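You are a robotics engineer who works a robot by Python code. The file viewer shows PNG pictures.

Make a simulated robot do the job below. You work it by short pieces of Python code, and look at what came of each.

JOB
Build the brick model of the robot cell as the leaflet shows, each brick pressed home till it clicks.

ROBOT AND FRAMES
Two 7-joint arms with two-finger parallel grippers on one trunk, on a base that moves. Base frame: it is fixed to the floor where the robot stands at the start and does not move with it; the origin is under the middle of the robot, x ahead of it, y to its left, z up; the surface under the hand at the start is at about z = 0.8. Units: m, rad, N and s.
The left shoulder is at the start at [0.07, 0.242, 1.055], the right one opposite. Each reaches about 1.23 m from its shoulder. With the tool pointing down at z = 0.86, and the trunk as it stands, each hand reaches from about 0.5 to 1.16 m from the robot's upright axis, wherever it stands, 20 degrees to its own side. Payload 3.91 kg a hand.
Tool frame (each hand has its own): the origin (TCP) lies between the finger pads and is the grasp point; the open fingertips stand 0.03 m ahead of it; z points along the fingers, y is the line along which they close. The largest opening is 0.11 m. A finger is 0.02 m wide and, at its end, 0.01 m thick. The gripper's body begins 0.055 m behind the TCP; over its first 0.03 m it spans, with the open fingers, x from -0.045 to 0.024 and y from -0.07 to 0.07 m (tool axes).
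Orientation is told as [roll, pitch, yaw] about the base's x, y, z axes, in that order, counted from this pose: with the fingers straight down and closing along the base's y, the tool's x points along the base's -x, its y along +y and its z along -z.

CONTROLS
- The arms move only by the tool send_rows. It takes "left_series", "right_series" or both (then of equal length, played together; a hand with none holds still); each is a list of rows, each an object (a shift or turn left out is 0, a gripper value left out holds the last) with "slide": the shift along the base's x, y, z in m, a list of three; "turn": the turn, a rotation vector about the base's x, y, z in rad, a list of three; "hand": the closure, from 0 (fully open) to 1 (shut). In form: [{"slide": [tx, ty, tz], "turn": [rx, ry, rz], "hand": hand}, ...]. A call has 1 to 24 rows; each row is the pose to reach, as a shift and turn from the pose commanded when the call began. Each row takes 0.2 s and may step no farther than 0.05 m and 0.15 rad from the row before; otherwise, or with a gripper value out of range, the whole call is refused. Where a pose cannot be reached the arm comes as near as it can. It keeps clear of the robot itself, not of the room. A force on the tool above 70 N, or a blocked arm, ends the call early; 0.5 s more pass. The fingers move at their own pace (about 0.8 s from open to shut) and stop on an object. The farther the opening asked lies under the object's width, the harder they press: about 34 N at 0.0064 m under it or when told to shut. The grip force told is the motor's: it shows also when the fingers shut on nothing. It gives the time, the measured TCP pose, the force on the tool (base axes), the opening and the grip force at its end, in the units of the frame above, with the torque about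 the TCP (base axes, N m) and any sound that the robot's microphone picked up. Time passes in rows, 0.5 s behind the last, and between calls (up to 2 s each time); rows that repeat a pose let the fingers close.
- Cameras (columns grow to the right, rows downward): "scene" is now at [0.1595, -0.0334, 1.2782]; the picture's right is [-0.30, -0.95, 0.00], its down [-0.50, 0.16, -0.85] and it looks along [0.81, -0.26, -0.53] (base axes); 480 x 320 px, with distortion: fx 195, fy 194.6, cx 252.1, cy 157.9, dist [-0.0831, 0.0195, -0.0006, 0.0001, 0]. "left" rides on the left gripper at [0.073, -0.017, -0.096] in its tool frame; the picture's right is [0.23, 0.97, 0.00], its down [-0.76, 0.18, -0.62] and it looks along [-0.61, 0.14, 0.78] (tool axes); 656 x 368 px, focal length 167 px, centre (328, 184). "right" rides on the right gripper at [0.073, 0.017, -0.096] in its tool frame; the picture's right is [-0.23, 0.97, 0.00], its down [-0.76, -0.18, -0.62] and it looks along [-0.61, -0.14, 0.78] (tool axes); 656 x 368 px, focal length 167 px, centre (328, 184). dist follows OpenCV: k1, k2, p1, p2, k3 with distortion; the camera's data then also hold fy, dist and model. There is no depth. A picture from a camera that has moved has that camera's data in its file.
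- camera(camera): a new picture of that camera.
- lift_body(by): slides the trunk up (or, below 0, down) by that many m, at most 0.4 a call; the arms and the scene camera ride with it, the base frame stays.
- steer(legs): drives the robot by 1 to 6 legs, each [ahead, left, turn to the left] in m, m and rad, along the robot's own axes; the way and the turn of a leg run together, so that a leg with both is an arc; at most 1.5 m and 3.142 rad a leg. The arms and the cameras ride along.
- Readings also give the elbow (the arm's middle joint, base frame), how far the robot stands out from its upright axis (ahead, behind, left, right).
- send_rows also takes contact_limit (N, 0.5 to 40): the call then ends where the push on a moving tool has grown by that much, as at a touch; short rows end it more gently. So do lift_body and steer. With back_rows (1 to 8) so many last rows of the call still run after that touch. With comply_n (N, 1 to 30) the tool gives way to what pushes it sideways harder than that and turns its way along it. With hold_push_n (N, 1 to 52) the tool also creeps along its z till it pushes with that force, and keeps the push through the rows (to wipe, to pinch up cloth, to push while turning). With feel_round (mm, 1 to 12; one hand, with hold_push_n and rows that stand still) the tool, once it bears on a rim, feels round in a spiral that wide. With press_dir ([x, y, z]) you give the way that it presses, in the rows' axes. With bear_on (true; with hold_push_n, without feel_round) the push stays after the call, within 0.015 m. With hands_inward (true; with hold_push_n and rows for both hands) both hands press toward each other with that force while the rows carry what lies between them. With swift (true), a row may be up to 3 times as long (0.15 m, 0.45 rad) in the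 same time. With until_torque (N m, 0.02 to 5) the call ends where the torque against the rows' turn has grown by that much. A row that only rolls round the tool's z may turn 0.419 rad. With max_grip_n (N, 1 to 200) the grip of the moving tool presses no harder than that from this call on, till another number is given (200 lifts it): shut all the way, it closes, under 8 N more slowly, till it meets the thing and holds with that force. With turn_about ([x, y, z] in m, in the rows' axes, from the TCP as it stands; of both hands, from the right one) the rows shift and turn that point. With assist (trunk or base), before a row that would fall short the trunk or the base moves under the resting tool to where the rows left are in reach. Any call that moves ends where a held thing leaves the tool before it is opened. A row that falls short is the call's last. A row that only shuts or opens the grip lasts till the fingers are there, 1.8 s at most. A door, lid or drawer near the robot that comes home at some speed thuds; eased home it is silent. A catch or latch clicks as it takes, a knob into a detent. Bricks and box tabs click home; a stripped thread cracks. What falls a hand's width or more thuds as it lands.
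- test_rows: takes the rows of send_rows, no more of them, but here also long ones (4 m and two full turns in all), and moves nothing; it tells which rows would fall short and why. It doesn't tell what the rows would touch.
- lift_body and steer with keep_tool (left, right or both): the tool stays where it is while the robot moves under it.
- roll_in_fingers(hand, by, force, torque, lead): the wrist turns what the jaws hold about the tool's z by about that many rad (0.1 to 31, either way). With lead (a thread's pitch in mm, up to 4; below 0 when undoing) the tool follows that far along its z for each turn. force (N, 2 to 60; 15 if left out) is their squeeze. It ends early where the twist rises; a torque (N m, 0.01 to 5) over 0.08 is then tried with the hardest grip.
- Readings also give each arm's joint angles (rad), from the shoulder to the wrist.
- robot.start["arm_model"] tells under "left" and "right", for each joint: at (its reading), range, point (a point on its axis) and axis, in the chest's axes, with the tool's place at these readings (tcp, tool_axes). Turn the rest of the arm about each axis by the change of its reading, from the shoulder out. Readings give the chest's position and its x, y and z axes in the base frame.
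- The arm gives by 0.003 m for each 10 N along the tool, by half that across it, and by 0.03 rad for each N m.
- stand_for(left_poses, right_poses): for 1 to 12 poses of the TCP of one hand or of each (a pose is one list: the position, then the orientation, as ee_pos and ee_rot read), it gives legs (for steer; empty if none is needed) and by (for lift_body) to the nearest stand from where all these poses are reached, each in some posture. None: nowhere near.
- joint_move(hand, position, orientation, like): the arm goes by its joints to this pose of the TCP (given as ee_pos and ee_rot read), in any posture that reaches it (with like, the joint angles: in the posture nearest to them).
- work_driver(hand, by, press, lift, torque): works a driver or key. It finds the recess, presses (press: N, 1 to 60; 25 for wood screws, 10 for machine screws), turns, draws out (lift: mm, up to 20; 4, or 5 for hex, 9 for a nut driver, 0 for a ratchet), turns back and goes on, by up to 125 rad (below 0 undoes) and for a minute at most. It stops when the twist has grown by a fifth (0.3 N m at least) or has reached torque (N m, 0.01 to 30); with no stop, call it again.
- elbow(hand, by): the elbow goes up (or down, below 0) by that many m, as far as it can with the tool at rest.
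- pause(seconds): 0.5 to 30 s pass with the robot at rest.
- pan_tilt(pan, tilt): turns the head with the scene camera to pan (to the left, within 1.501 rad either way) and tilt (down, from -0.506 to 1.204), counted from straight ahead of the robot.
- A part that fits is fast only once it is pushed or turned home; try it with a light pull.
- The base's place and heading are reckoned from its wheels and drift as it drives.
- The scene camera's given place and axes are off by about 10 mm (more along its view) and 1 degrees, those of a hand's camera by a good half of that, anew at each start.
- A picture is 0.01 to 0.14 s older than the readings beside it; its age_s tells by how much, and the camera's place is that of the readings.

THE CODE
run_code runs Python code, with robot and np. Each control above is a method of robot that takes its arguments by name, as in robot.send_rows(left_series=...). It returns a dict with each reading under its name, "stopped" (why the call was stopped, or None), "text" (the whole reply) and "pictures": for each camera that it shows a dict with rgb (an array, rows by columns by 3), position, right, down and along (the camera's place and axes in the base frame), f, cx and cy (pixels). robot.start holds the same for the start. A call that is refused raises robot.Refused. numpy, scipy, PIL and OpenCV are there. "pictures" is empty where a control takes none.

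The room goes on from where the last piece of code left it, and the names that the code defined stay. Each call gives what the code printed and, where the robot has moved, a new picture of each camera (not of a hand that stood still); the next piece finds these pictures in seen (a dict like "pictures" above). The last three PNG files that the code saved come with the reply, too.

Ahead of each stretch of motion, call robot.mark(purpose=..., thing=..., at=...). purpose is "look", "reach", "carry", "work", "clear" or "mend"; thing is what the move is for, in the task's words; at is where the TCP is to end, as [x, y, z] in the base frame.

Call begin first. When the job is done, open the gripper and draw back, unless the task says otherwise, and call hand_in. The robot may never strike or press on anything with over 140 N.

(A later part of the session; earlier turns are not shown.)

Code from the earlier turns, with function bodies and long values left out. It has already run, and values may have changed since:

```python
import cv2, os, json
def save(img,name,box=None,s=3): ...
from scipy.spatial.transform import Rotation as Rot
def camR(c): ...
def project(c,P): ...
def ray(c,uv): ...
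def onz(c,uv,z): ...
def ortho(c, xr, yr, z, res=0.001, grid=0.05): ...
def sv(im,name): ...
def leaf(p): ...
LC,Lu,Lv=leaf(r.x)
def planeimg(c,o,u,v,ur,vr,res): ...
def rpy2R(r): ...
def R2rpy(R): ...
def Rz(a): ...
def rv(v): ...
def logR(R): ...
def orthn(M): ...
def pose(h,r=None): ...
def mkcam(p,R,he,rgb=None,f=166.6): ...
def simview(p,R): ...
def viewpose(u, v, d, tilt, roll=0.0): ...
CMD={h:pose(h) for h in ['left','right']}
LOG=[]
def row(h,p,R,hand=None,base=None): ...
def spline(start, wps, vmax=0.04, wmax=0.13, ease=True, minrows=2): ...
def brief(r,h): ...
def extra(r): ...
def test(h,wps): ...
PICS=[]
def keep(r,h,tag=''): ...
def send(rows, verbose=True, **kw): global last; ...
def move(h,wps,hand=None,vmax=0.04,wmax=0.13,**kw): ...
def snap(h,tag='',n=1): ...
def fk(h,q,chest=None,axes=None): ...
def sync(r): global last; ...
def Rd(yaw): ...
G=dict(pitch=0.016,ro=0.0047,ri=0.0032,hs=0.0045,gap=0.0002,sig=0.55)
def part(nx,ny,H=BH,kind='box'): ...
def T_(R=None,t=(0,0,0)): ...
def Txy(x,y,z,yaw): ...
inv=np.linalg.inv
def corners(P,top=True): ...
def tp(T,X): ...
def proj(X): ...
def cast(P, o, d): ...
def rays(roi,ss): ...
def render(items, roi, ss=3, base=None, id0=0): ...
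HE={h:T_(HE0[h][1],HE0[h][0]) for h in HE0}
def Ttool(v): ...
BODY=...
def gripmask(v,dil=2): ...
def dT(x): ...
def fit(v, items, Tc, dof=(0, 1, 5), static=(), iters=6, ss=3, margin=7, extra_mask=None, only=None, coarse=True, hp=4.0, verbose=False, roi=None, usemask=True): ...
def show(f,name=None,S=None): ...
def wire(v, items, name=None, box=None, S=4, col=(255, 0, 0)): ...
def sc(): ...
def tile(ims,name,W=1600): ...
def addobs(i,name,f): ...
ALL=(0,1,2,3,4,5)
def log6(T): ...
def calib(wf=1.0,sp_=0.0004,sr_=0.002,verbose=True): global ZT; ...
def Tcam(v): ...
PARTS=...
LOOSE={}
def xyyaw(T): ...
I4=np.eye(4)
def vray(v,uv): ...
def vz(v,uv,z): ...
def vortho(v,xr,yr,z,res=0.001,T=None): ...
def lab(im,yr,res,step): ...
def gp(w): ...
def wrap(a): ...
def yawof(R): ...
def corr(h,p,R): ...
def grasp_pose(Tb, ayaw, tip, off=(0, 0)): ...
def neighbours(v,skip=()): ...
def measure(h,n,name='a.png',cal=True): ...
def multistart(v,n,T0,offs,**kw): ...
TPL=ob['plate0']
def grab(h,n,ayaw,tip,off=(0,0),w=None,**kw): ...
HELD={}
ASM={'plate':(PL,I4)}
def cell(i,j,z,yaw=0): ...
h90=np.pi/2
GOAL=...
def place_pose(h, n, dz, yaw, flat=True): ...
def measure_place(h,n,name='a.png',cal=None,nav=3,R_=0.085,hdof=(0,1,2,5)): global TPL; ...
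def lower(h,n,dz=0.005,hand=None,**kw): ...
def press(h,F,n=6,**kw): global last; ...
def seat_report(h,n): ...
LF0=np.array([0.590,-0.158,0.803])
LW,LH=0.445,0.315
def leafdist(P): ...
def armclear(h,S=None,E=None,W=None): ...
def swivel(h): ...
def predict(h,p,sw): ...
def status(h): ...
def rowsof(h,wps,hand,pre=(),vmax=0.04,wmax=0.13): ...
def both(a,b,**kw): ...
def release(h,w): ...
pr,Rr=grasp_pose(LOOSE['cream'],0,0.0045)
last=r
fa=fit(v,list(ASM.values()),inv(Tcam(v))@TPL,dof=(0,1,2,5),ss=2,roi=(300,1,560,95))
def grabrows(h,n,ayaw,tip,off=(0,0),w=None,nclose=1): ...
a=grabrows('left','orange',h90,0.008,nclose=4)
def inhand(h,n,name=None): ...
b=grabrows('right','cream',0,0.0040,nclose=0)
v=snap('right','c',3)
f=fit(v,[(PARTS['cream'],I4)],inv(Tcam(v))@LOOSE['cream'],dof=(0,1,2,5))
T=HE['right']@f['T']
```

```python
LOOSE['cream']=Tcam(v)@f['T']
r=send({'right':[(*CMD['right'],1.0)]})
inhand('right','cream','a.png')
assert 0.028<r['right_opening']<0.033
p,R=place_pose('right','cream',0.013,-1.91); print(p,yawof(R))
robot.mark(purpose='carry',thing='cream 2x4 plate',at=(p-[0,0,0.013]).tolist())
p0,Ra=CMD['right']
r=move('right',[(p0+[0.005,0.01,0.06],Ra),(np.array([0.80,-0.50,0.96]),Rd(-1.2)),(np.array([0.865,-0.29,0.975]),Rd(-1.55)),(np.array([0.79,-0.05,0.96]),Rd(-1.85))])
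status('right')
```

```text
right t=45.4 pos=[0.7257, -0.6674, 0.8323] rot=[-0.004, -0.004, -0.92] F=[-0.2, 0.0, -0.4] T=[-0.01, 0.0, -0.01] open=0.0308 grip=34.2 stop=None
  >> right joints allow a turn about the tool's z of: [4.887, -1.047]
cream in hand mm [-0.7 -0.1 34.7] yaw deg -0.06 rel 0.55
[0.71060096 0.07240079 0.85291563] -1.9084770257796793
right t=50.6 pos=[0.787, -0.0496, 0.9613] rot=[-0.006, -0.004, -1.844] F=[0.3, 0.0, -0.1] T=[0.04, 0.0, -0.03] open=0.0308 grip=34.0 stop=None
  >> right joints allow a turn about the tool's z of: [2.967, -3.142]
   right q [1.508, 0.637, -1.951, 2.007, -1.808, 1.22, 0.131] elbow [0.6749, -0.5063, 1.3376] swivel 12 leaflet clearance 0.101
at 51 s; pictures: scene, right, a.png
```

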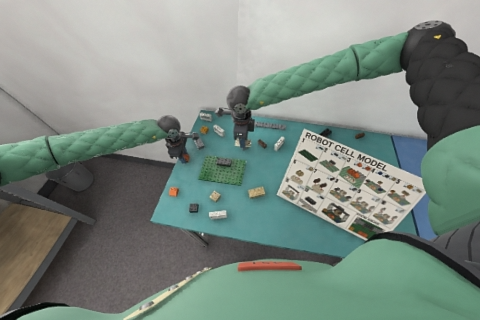

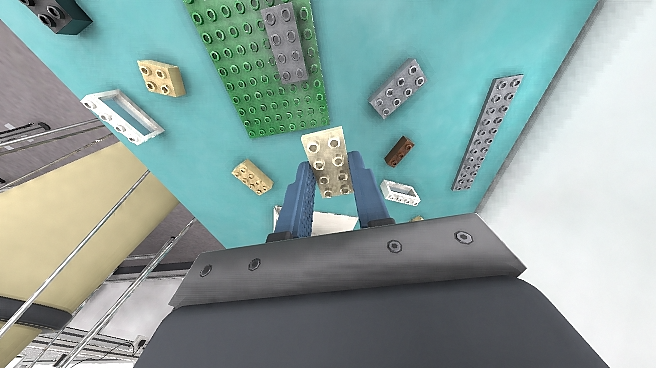

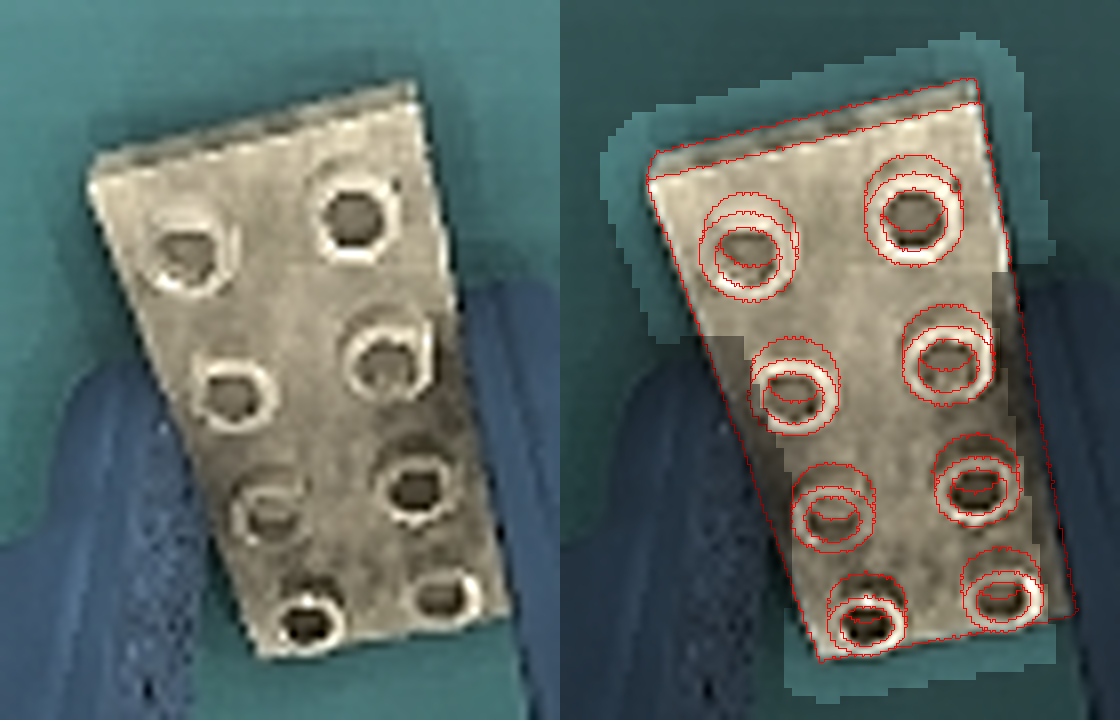

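```python
def tri(obs):
    A=np.zeros((3,3)); b_=np.zeros(3)
    for v_,uv in obs:
        o,d=vray(v_,uv); d=d[0]/np.linalg.norm(d[0]); M=np.eye(3)-np.outer(d,d); A+=M; b_+=M@o
    X=np.linalg.solve(A,b_); return X,[np.round(proj(tp(inv(Tcam(v_)),X))-uv,1) for v_,uv in obs]
print(tri([(PICS[4],(415,67.7)),(PICS[5],(455,100.5))]), LF0+LH*Lv, LF0+LH*Lv+LW*Lu)
print(vz(PICS[5],[(219,33)],1.075),vz(PICS[0],[(152.5,31)],0.803))
v=snap('right','way',3)
fh=fit(v,[(PARTS['cream'],I4)],inv(HE['right'])@HELD['right'],dof=(0,1,2,5)); print((HE['right']@fh['T'])[:3,3])
fa=fit(v,list(ASM.values()),inv(Tcam(v))@TPL,dof=(0,1,5),ss=2,iters=1,static=[(PARTS['cream'],fh['T'])])
fa=fit(v,list(ASM.values()),fa['T'],dof=ALL,ss=2,coarse=False,static=[(PARTS['cream'],fh['T'])]); T=Tcam(v)@fa['T']; print(T[:3,3],Rot.from_matrix(T[:3,:3]).as_euler('xyz'),fa['rel'])
addobs(len(PICS)-1,'plate0',fa)
he,z,ob,D=calib(sp_=0.0008,sr_=0.003)
for sw in(5,10,15): print(sw,predict('right',p-[0,0,0.013],sw))
```

```text
(array([ 0.70919631, -0.24851931,  1.06067589]), [array([ 0.5, -0. ]), array([-0.4, -0.2])]) [ 0.71430956 -0.26498443  1.0719358 ] [ 0.42403011 -0.60227191  1.0719358 ]
[[ 0.42469409 -0.55731355  1.075     ]] [[ 0.59377795 -0.15439197  0.803     ]]
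[-0.00120437 -0.00031745  0.0357023 ]
[0.75504165 0.05334076 0.79729951] [ 1.12666735e-02 -9.59373543e-06 -1.90754907e+00] 0.6278519024768505
cost 25.1 n 65
L [-0.54  2.97  3.39 -8.37 -1.94  0.86] +- [0.5  0.5  0.74 1.65 1.64 2.65]
R [ 4.45 -2.77  3.61 -4.71  2.68  8.76] +- [0.54 0.49 0.72 1.9  1.64 2.41]
z [-1.34] +- [0.72]
drift [-2.14 -0.64  2.56] +- [0.83 1.63 1.95]
fingers [ 1.6 -0.4  0.4  0.6 -0.8 -1.  -1.5  1.2 -0.5 -0.5  0.   1.7  0.1 -0.7
 -0.3  0.8]
5 (array([ 0.70733134, -0.39079815,  1.2181603 ]), np.float64(0.025190677189374802))
10 (array([ 0.72095594, -0.37763499,  1.24754047]), np.float64(0.04612684496992843))
15 (array([ 0.73283228, -0.3620136 ,  1.27647173]), np.float64(0.06799437432020146))
at 51 s; pictures: none, as the robot has not moved
```

```python
HE.update(he); ZT=z; DR=D; TPL=ob['plate0']
LF0=np.array([0.592,-0.152,0.80]); LW,LH=0.435,0.308
for n in LOOSE: LOOSE[n][2,3]=ZT
p,R=place_pose('right','cream',0.013,-1.91)
r=move('right',[(p+[0.012,-0.02,0.035],R),(p,R)]); status('right')
v,fa,fh=measure_place('right','cream')
```

```text
right t=52.3 pos=[0.7064, 0.0719, 0.8536] rot=[-0.007, -0.002, -1.908] F=[0.1, -1.2, 0.7] T=[0.01, -0.05, 0.02] open=0.0308 grip=33.9 stop=None
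  >> right joints allow a turn about the tool's z of: [3.316, -3.665]
   right q [1.326, 0.401, -1.981, 1.944, -1.991, 1.199, 0.44] elbow [0.7124, -0.3897, 1.2448] swivel 8 leaflet clearance 0.051
plate [0.7548 0.0545 0.7965] yaw -109.40 moved [ 0.3  0.1 -2.2] rel 0.55 | held [-0.6  0.1 34.3] changed [-0.1  0.2  0.4  0.  -0.   2.6] rel 0.48
  part vs goal (goal axes) mm [ 0.27 -3.6  16.4 ] yaw deg 0.28 tilt deg [0.11 0.17]
at 52 s; pictures: scene, right, a.png
```

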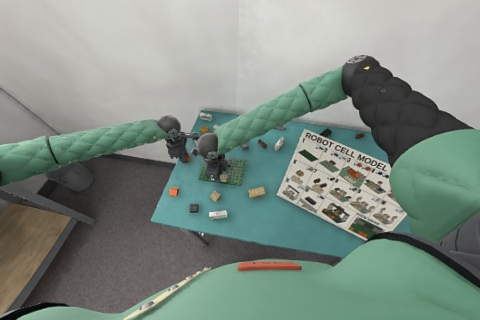

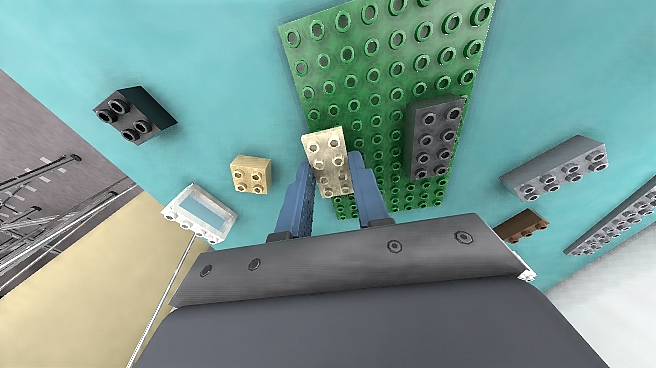

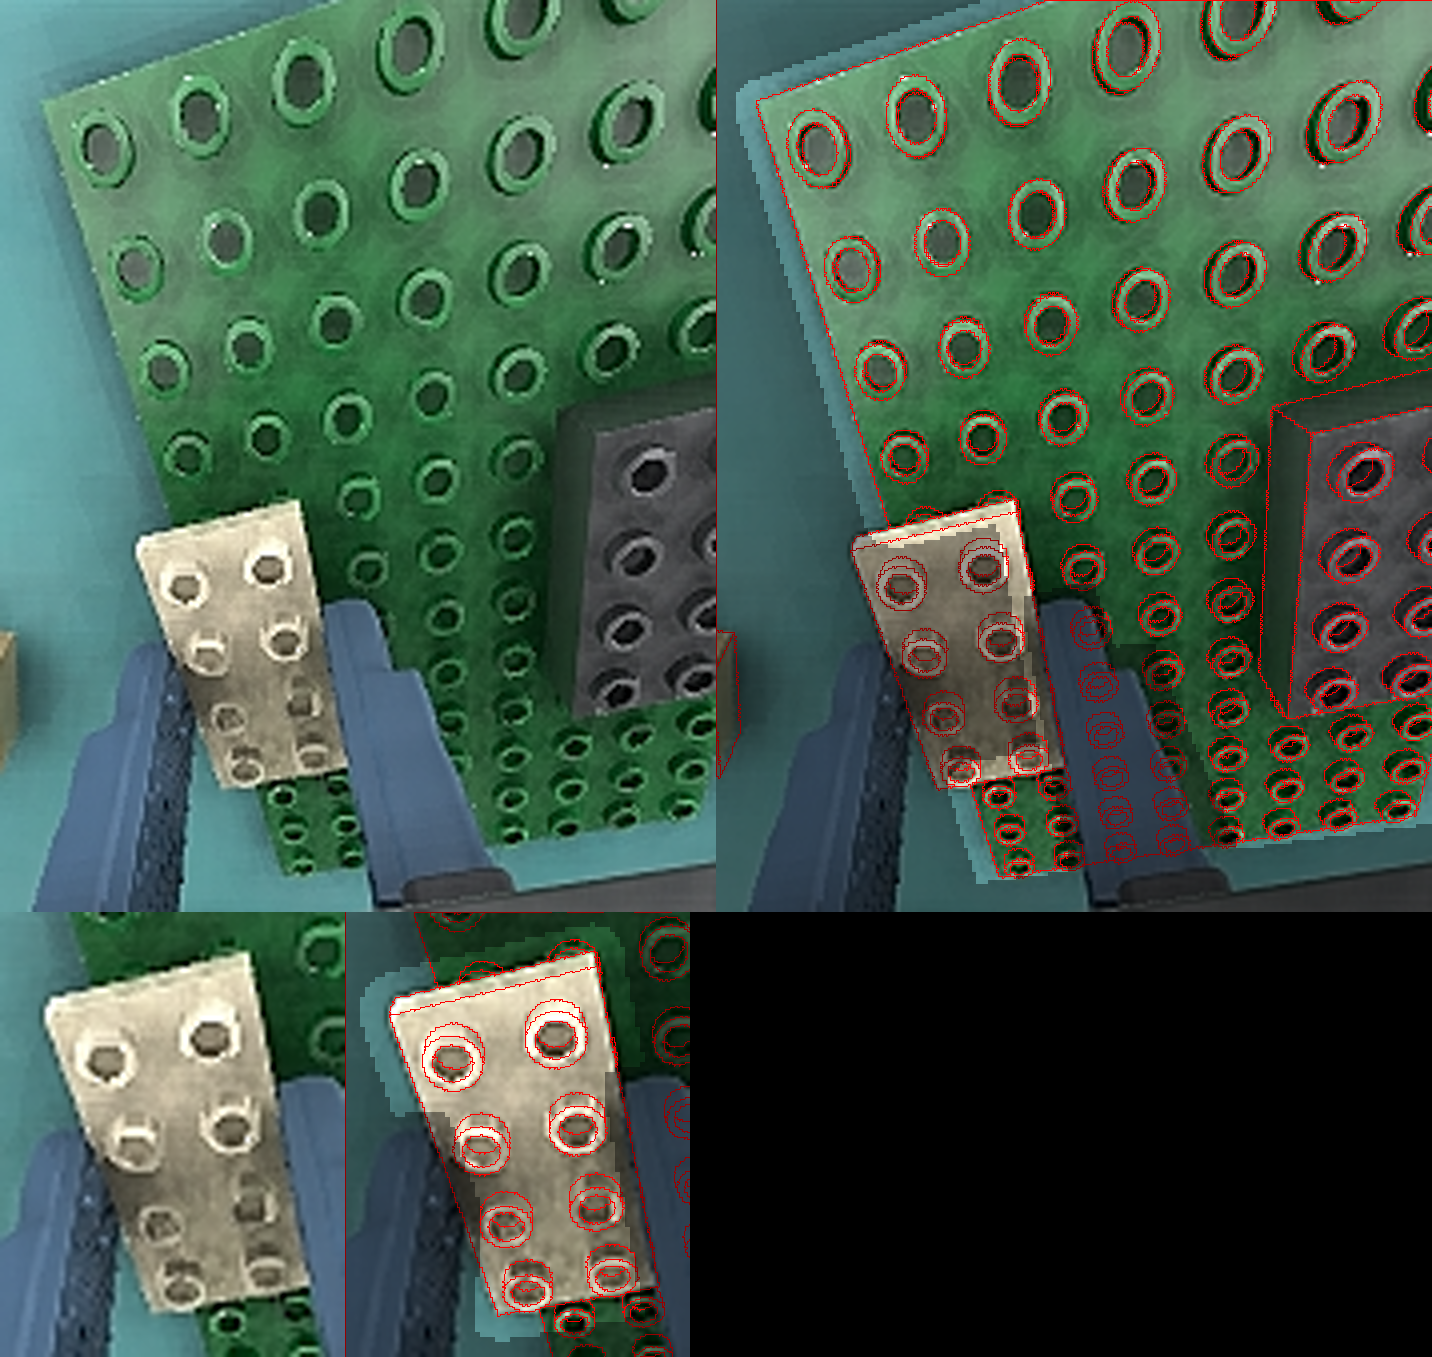

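```python
def offgoal(n,fa,fh):
    d=inv(fa['T']@GOAL[n])@fh['T']; a=np.arctan2(d[1,0],d[0,0]); a=(a+np.pi/4)%(np.pi/2)-np.pi/4
    return d[:3,3]*1000,np.degrees(a)
def press(h,F,n=7,**kw):
    global last
    r=robot.send_rows(**{h+'_series':[{} for i in range(n)]},hold_push_n=F,**kw); last=r; LOG.append(r['text']); CMD[h]=pose(h,r); DEEP[h]=0.0004*F
    print(brief(r,h)); print('  >>',extra(r)); return r
DEEP={'left':0,'right':0}
robot.mark(purpose='work',thing='cream 2x4 plate',at=(p-[0,0,0.013]).tolist())
r=lower('right','cream',0.0055); status('right')
v,fa,fh=measure_place('right','cream',name=None)
d,a=offgoal('cream',fa,fh)
if np.hypot(*d[:2])<0.9 and abs(a)<0.8:
    r=press('right',36); v,fa,fh=measure_place('right','cream')
```

```text
right t=53.2 pos=[0.7122, 0.0725, 0.843] rot=[-0.002, -0.006, -1.916] F=[0.7, -0.3, 0.7] T=[-0.03, 0.01, 0.03] open=0.0308 grip=34.6 stop=None
  >> right joints allow a turn about the tool's z of: [3.316, -3.665]
   right q [1.323, 0.394, -1.998, 1.923, -2.002, 1.185, 0.447] elbow [0.7121, -0.3855, 1.2455] swivel 8 leaflet clearance 0.049
plate [0.7566 0.0561 0.7969] yaw -109.31 moved [1.8 1.6 0.4] rel 0.55 | held [-0.8 -0.1 34.7] changed [ 0.3 -0.1 -0.3  0.  -0.   0.4] rel 0.48
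  part vs goal (goal axes) mm [0.22 0.54 5.06] yaw deg -0.24 tilt deg [-0.12 -0.11]
right t=54.7 pos=[0.7095, 0.0717, 0.8409] rot=[0.009, -0.006, -1.915] F=[-5.5, -6.8, 37.4] T=[-0.27, -0.25, 0.0] open=0.0308 grip=33.8 stop=None
  >> right joints allow a turn about the tool's z of: [3.316, -3.665]
plate [0.7548 0.0549 0.7971] yaw -109.47 moved [-1.8 -1.2  0.2] rel 0.54 | held [-0.8 -0.  34.6] changed [-0.1  0.   0.  -0.  -0.  -1.5] rel 0.48
  part vs goal (goal axes) mm [ 0.25 -0.02  2.81] yaw deg -0.11 tilt deg [-0.12 -0.74]
at 55 s; pictures: scene, right, a.png
```

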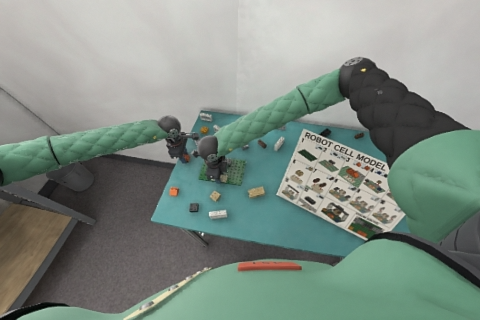

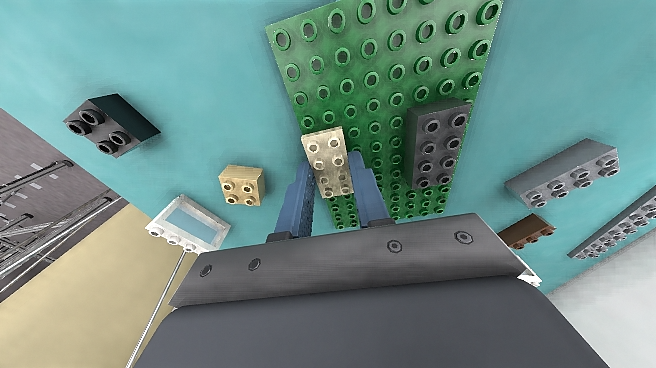

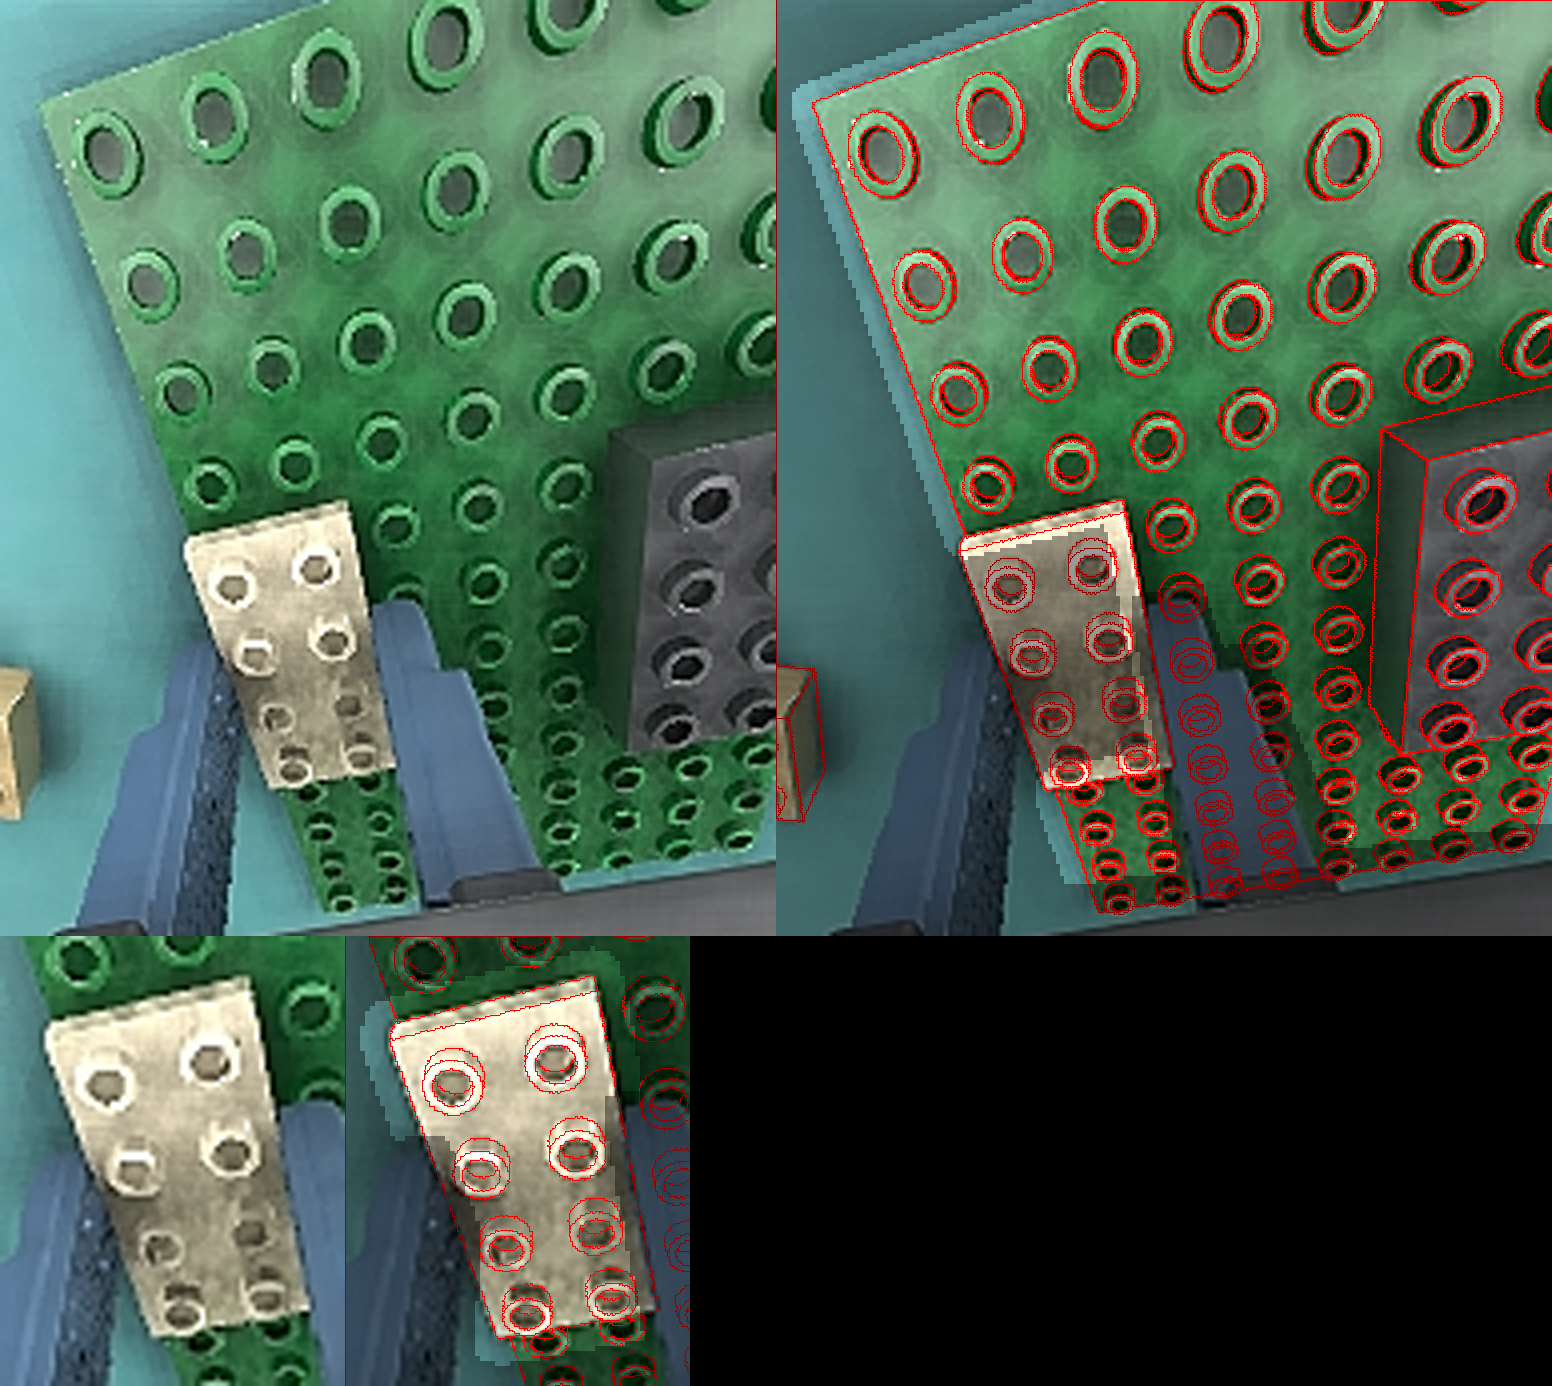

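```python
def undeep(h):
    # rows for a release after a press: the commanded pose lies DEEP under the real one
    p,R=CMD[h]; CMD[h]=(p-np.array([0,0,DEEP[h]]),R); DEEP[h]=0; return p,R
p0,R0_=undeep('right'); Rl_=Rd(yawof(R0_))
up=p0+[0,0,0.013]
r=send({'right':[(*CMD['right'],gp(0.038)),(up,Rl_,gp(0.038)),(up,Rl_,gp(0.038)),(up,Rl_,gp(0.007))]})
print(up)
LOOSE['cream']=TPL@GOAL['cream']@Txy(0,0,0.0028,0); HELD['right']=None
v=snap('right','c',3); Ti=inv(Tcam(v))
fa=fit(v,list(ASM.values()),Ti@TPL,dof=(0,1,2,5),ss=2,static=[(PARTS['cream'],Ti@LOOSE['cream'])],roi=(250,1,480,225))
fh=fit(v,[(PARTS['cream'],I4)],fa['T']@GOAL['cream']@Txy(0,0,0.0028,0),dof=(0,1,2,5),static=[(P,fa['T']@T) for P,T in ASM.values()])
print(offgoal('cream',fa,fh),(HE['right']@fh['T'])[:3,3]*1000); show(fh,'a.png')
```

```text
right t=57.6 pos=[0.7109, 0.0702, 0.8544] rot=[-0.014, 0.001, -1.916] F=[0.0, 0.3, -0.4] T=[0.03, 0.01, -0.05] open=0.0073 grip=0.0 stop=None
  >> right joints allow a turn about the tool's z of: [3.316, -3.491]
[0.7095 0.0717 0.8539]
(array([ 0.65263575, -0.18898602,  1.86962439]), np.float64(0.08238599372123731)) [ 0.43226665  1.13996696 50.16440148]
at 58 s; pictures: scene, right, a.png
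```

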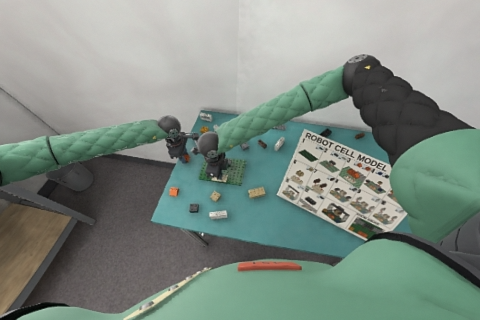

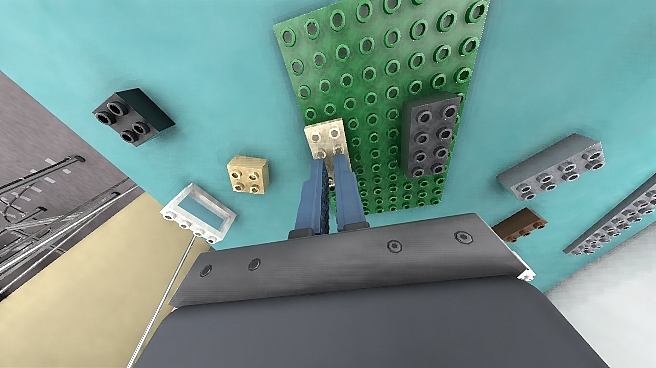

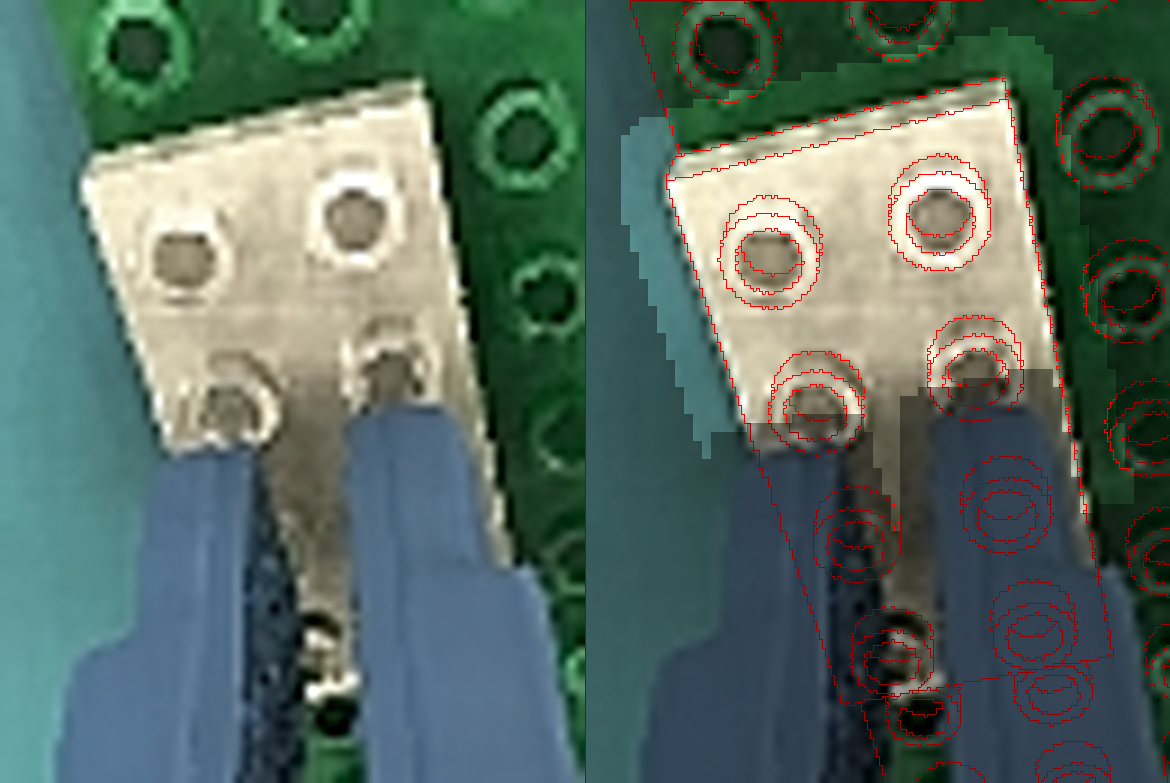

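```python
def press(h,F,n=7,level=False,**kw):
    global last
    p0,Ra=CMD[h]; Rn=Ra; rows=[{} for i in range(n)]
    if level:
        Rn=corr(h,p0,Rd(yawof(pose(h)[1])))[1]; rows=[row(h,p0,Rn) for i in range(n)]
    r=robot.send_rows(**{h+'_series':rows},hold_push_n=F,**kw); last=r; LOG.append(r['text'])
    CMD[h]=(np.r_[p0[:2],pose(h,r)[0][2]],Rn); DEEP[h]=0.0004*F
    print(brief(r,h)); print('  >>',' | '.join(x for x in extra(r).split(' | ') if 'joints allow' not in x)); return r
CMD['right']=pose('right')
r=press('right',36,n=8,level=True)
v=snap('right','c',3); Ti=inv(Tcam(v))
fa=fit(v,list(ASM.values()),Ti@TPL,dof=(0,1,2,5),ss=2,static=[(PARTS['cream'],Ti@TPL@GOAL['cream'])],roi=(250,1,480,225))
fh=fit(v,[(PARTS['cream'],I4)],fa['T']@GOAL['cream']@Txy(0,0,0.001,0),dof=(0,1,2,5),static=[(P,fa['T']@T) for P,T in ASM.values()])
print(offgoal('cream',fa,fh),(HE['right']@fh['T'])[:3,3]*1000, (HE['right']@fa['T'])[:3,3]*1000)
```

```text
right t=59.4 pos=[0.7095, 0.0719, 0.8475] rot=[0.004, -0.002, -1.915] F=[-3.9, -6.8, 36.7] T=[-0.13, 0.17, -0.02] open=0.0074 grip=0.0 stop=None
  >> heard: click
(array([-0.02308252, -0.08703238,  0.44640733]), np.float64(-0.35067340693487226)) [ 0.91109055  1.18291889 43.47964599] [ 1.05913535 49.24200001 50.51806304]
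at 59 s; pictures: scene, right
```

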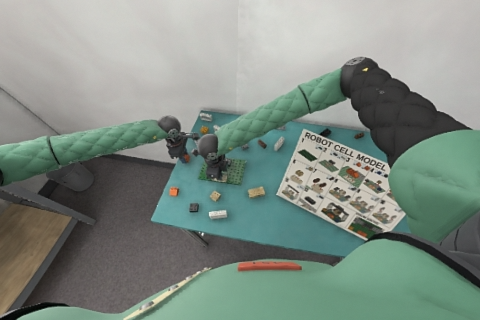

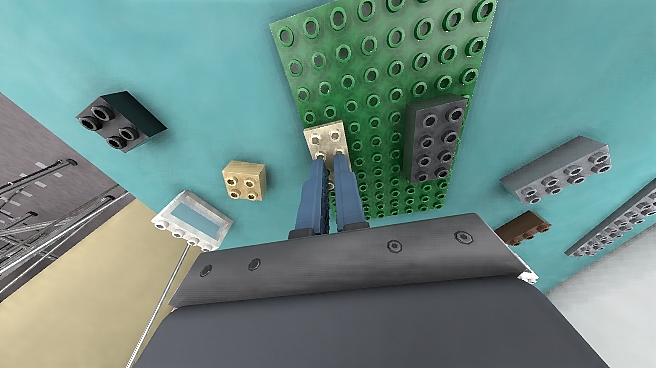

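```python
ASM['cream']=(PARTS['cream'],GOAL['cream']); del LOOSE['cream']
HEm={h:HE[h].copy() for h in HE}
def gripmask(v,dil=2):
    m=np.zeros((368,656),np.uint8); cv2.fillPoly(m,[BODY[v['h']]],1); Ti=inv(HEm[v['h']]); w=v['open']/2
    for s in(-1,1):
        for (z0,z1,th) in[(0.0305,0.0,0.0095),(0.008,-0.058,0.016)]:
            X=np.array([[x,s*(w+y),z] for x in(-0.0105,0.0105) for y in(0,th) for z in(z0,z1)])
            cv2.fillConvexPoly(m,cv2.convexHull((proj(tp(Ti,X))*16).round().astype(np.int32)),1,shift=4)
        X=np.array([[x,s*(w+y),z] for x in(-0.012,0.014) for y in(0.0,0.02) for z in(-0.05,-0.06)])
        cv2.fillConvexPoly(m,cv2.convexHull((proj(tp(Ti,X))*16).round().astype(np.int32)),1,shift=4)
    return cv2.dilate(m,np.ones((2*dil+1,2*dil+1),np.uint8))>0 if dil else m>0
HE['right'][2,3]-=0.0029; HE['left'][2,3]-=0.0012; HELD['left'][2,3]-=0.0009
ZT=0.8; G['hs']=0.0044
for n in LOOSE: LOOSE[n][2,3]=ZT
TPL=Txy(0.7548,0.0549,ZT,np.radians(-109.4))
def hold(h,n): return [(*CMD[h],None)]*n
def leave(h,w,rise=0.03):
    # open a little, then rise straight
    p,R=undeep(h); return ([(*CMD[h],gp(w))] if w else []),(p+[0,0,rise],R)
pr,Rr=grasp_pose(LOOSE['blue'],-h90,0.007)
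_,up=leave('right',None,0.03)
b=rowsof('right',[up,(np.array([0.79,-0.07,0.96]),Rd(-1.8)),(np.array([0.865,-0.29,0.975]),Rd(-1.5)),(np.array([0.80,-0.46,0.975]),Rd(-1.2)),(pr+[0,0,0.11],Rr)],lambda s:gp(0.007) if s<1.2 else gp(0.05))
p,R=place_pose('left','orange',0.013,1.23); p0,Ra=CMD['left']
a=rowsof('left',[(p0+[0,0,0.045],Ra),(p+[0.02,0.025,0.03],R),(p,R)],None,pre=hold('left',5),vmax=0.03)
robot.mark(purpose='carry',thing='orange 2x2 brick',at=(p-[0,0,0.013]).tolist())
r=both(a,b); status('right')
v,fa,fh=measure_place('left','orange')
```

```text
left t=64.6 pos=[0.7135, 0.0857, 0.8613] rot=[0.0, 0.006, 1.238] F=[0.3, 0.4, 0.2] T=[0.03, -0.02, -0.04] open=0.0304 grip=34.1 stop=None
right t=64.6 pos=[0.7362, -0.5126, 0.948] rot=[0.007, -0.001, -1.08] F=[0.1, 1.0, -0.4] T=[-0.01, 0.0, -0.01] open=0.0499 grip=0.0 stop=None
  >> left joints allow a turn about the tool's z of: [2.793, -4.189] | right joints allow a turn about the tool's z of: [4.363, -1.571]
   right q [1.583, 1.408, -2.065, 1.979, -1.784, 1.119, -1.44] elbow [0.3427, -0.7418, 1.3653] swivel 17 leaflet clearance 0.141
plate [0.7565 0.055  0.8007] yaw -109.44 moved [1.7 0.1 0.7] rel 0.47 | held [ 0.8  0.2 36.2] changed [-0.1  0.  -0.4  0.   0.   3.8] rel 0.48
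  part vs goal (goal axes) mm [ 2.41 -3.05 11.6 ] yaw deg 0.45 tilt deg [-0.06  0.06]
at 65 s; pictures: scene, right, left, a.png
```

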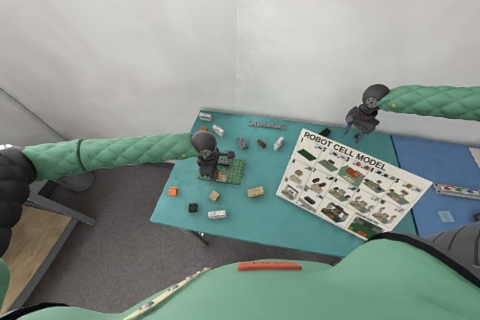

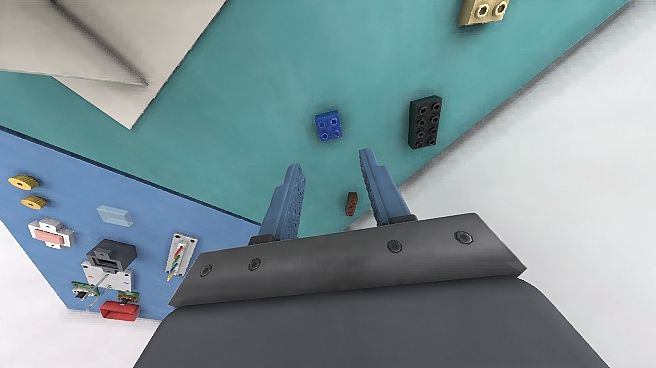

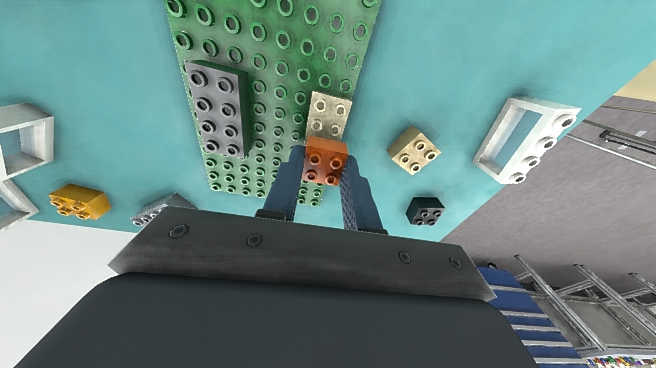

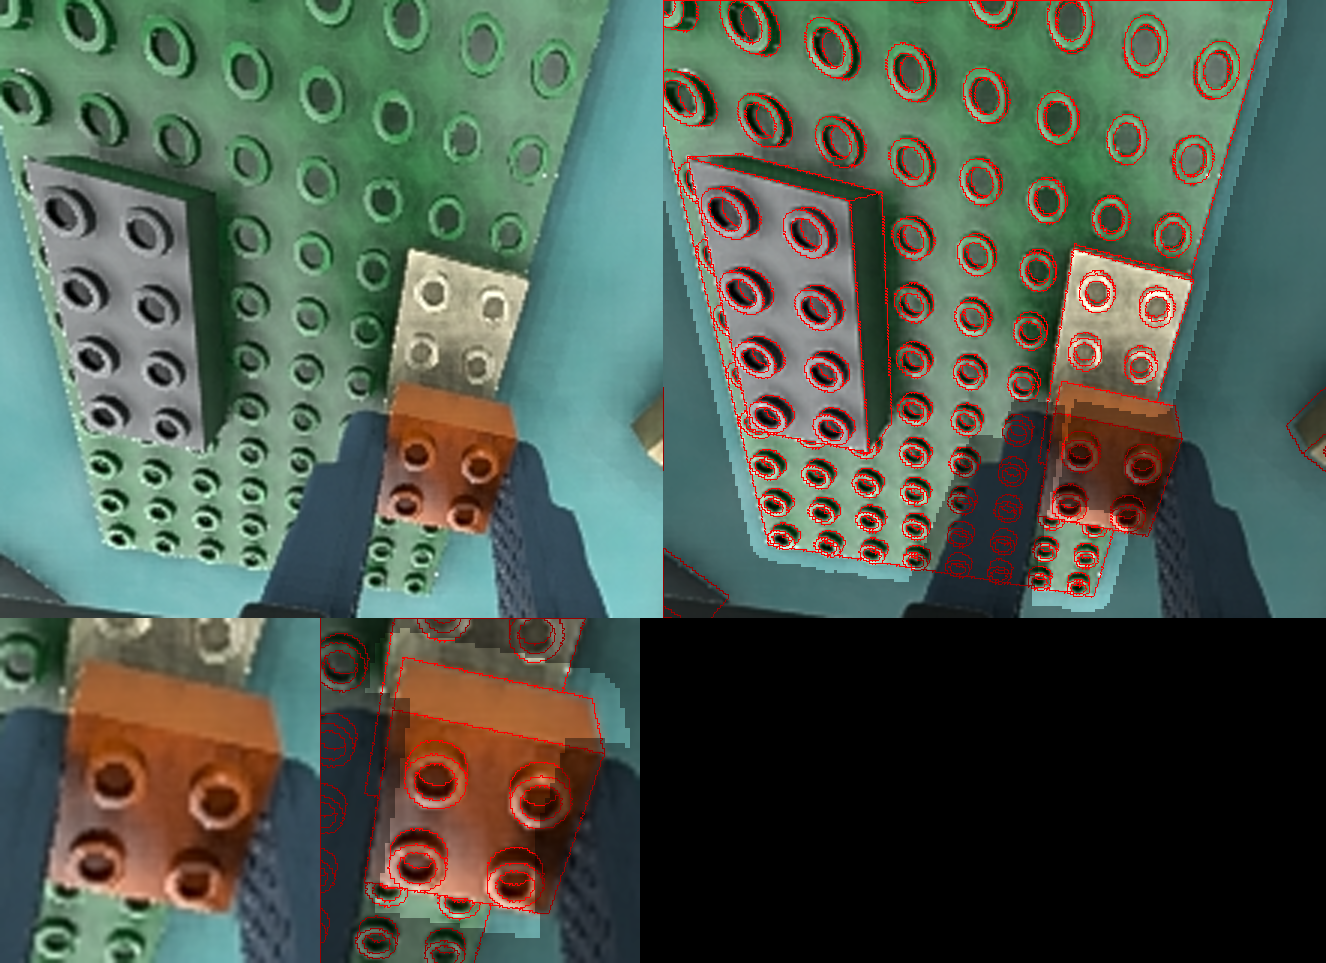

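```python
def seat(h,n,F,label,tol=0.9,dz=0.0056,rows=7,**kw):
    robot.mark(purpose='work',thing=label,at=place_pose(h,n,0,yawof(CMD[h][1]))[0].tolist())
    r=lower(h,n,dz)
    v,fa,fh=measure_place(h,n,name=None,**kw); d,a=offgoal(n,fa,fh)
    if np.hypot(*d[:2])>tol or abs(a)>1.0:
        print('NOT PRESSED: off'); return False
    r=press(h,F,rows); v,fa,fh=measure_place(h,n,**kw); d,a=offgoal(n,fa,fh)
    ok='click' in r['text'] and abs(d[2])<1.2
    if ok: done(h,n)
    print('SEATED' if ok else 'NOT HOME'); return ok
def done(h,n):
    ASM[n]=(PARTS[n],GOAL[n]); HELD[h]=None; TPL[2,3]=ZT
seat('left','orange',25,'orange 2x2 brick')
```

```text
left t=65.6 pos=[0.7196, 0.0874, 0.855] rot=[-0.007, 0.006, 1.229] F=[0.0, -0.4, 0.3] T=[0.02, -0.03, 0.04] open=0.0304 grip=34.1 stop=None
  >> left joints allow a turn about the tool's z of: [2.793, -4.189]
plate [0.758  0.0556 0.8   ] yaw -109.45 moved [ 1.5  0.7 -0.7] rel 0.47 | held [ 1.1  0.2 35.9] changed [ 0.1 -0.2  0.4  0.  -0.   2. ] rel 0.49
  part vs goal (goal axes) mm [0.14 1.27 6.36] yaw deg 0.06 tilt deg [-0.06 -0.34]
NOT PRESSED: off
at 66 s; pictures: scene, left
```

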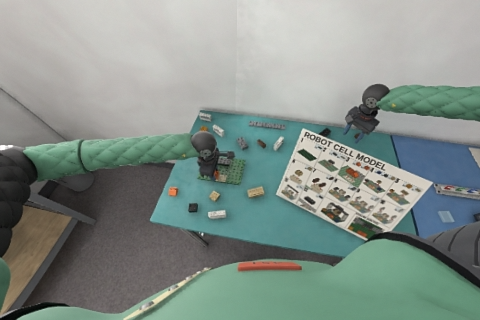

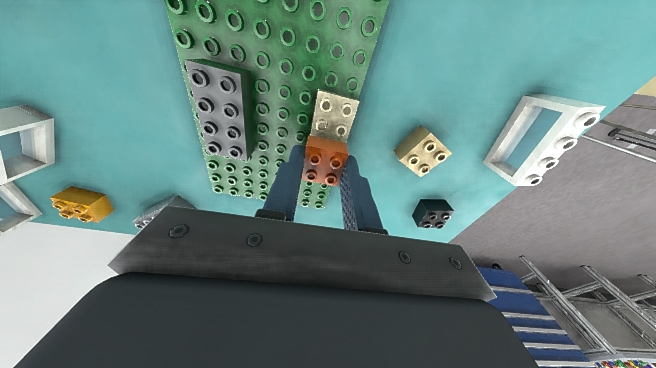

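```python
def press(h,F,n=7,to=None,**kw):
    global last
    p0,Ra=CMD[h]; pn,Rn=(p0,Ra) if to is None else (np.r_[to[0][:2],p0[2]],to[1])
    r=robot.send_rows(**{h+'_series':[row(h,pn,Rn) for i in range(n)]},hold_push_n=F,**kw); last=r; LOG.append(r['text'])
    CMD[h]=(np.r_[pn[:2],pose(h,r)[0][2]],Rn); DEEP[h]=0.0004*F
    print(brief(r,h)); print('  >>',' | '.join(x for x in extra(r).split(' | ') if 'joints allow' not in x)); return r
def push_home(h,n,F,rows=7,fix=True,**kw):
    to=corr(h,*place_pose(h,n,0,yawof(CMD[h][1]))) if fix else None
    if to is not None:   # keep the tilt, take only the yaw
        to=(to[0],Rz(wrap(yawof(to[1])-yawof(CMD[h][1])))@CMD[h][1])
    r=press(h,F,rows,to); v,fa,fh=measure_place(h,n,**kw); d,a=offgoal(n,fa,fh)
    ok='click' in r['text'] and abs(d[2])<1.2
    if ok: done(h,n)
    print('SEATED' if ok else 'NOT HOME'); return ok
def seat(h,n,F,label,tol=1.8,dz=0.0062,rows=7,**kw):
    robot.mark(purpose='work',thing=label,at=place_pose(h,n,0,yawof(CMD[h][1]))[0].tolist())
    r=lower(h,n,dz)
    v,fa,fh=measure_place(h,n,name=None,**kw); d,a=offgoal(n,fa,fh)
    if np.hypot(*d[:2])>tol or abs(a)>1.5:
        print('NOT PRESSED: off'); return False
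    return push_home(h,n,F,rows,fix=np.hypot(*d[:2])>0.4 or abs(a)>0.4,**kw)
push_home('left','orange',25)
```

```text
left t=67.2 pos=[0.7185, 0.0867, 0.8516] rot=[0.0, 0.005, 1.232] F=[-1.0, 1.9, 23.1] T=[0.04, 0.2, 0.06] open=0.0304 grip=33.8 stop=None
  >> 
plate [0.7573 0.0552 0.7992] yaw -109.36 moved [-0.7 -0.5 -0.8] rel 0.47 | held [ 1.1  0.2 35.7] changed [ 0.  -0.   0.1  0.   0.  -1.5] rel 0.49
  part vs goal (goal axes) mm [0.4  0.8  3.87] yaw deg 0.05 tilt deg [0.   0.06]
NOT HOME
at 67 s; pictures: scene, a.png
```

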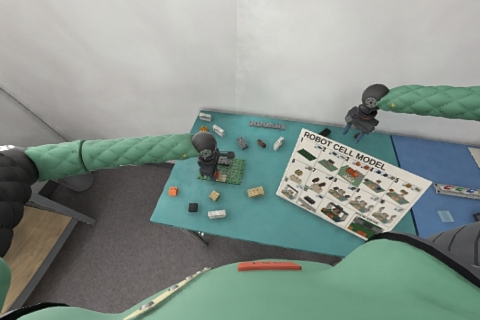

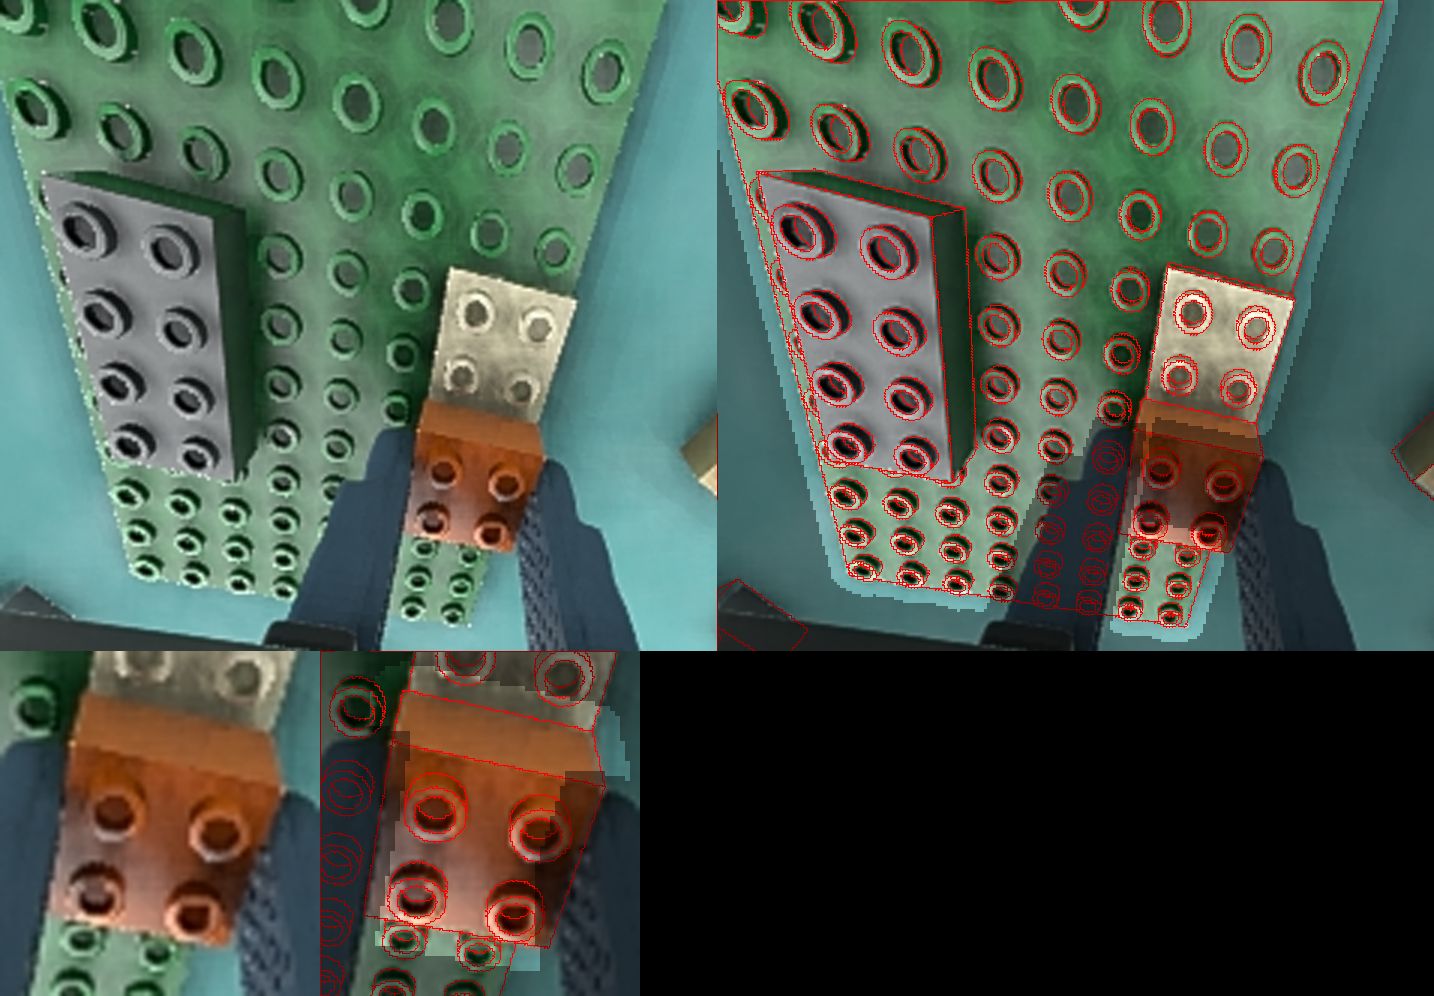

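```python
def feel(h,n,F,rad=2,**kw):
    r=press(h,F,4,feel_round=rad); CMD[h]=(pose(h)[0],CMD[h][1])
    v,fa,fh=measure_place(h,n,**kw); d,a=offgoal(n,fa,fh)
    ok='click' in r['text'] and abs(d[2])<1.2
    if ok: done(h,n)
    print('SEATED' if ok else 'NOT HOME'); return ok
feel('left','orange',25,name=None)
```

```text
left t=76.0 pos=[0.7199, 0.0881, 0.848] rot=[-0.004, 0.001, 1.22] F=[-0.3, -1.0, 1.8] T=[0.04, -0.04, 0.03] open=0.0304 grip=33.7 stop=stopped in row 4 (left hand): it sank and bears again, or is held from two sides; the commanded pose is now the measured one
  >> the left tool went since the first touch: [-0.0003, 0.0004, -0.0041] | heard: click | stopped in row 4 (left hand): it sank and bears again, or is held from two sides; the commanded pose is now the measured one
plate [0.7591 0.0556 0.7997] yaw -109.75 moved [1.8 0.4 0.4] rel 0.46 | held [ 1.4  0.1 35.2] changed [ 0.  -0.2  0.5  0.   0.  -2.7] rel 0.46
  part vs goal (goal axes) mm [0.02 0.1  0.34] yaw deg -0.40 tilt deg [ 0.23 -0.17]
SEATED
at 76 s; pictures: scene, left
```

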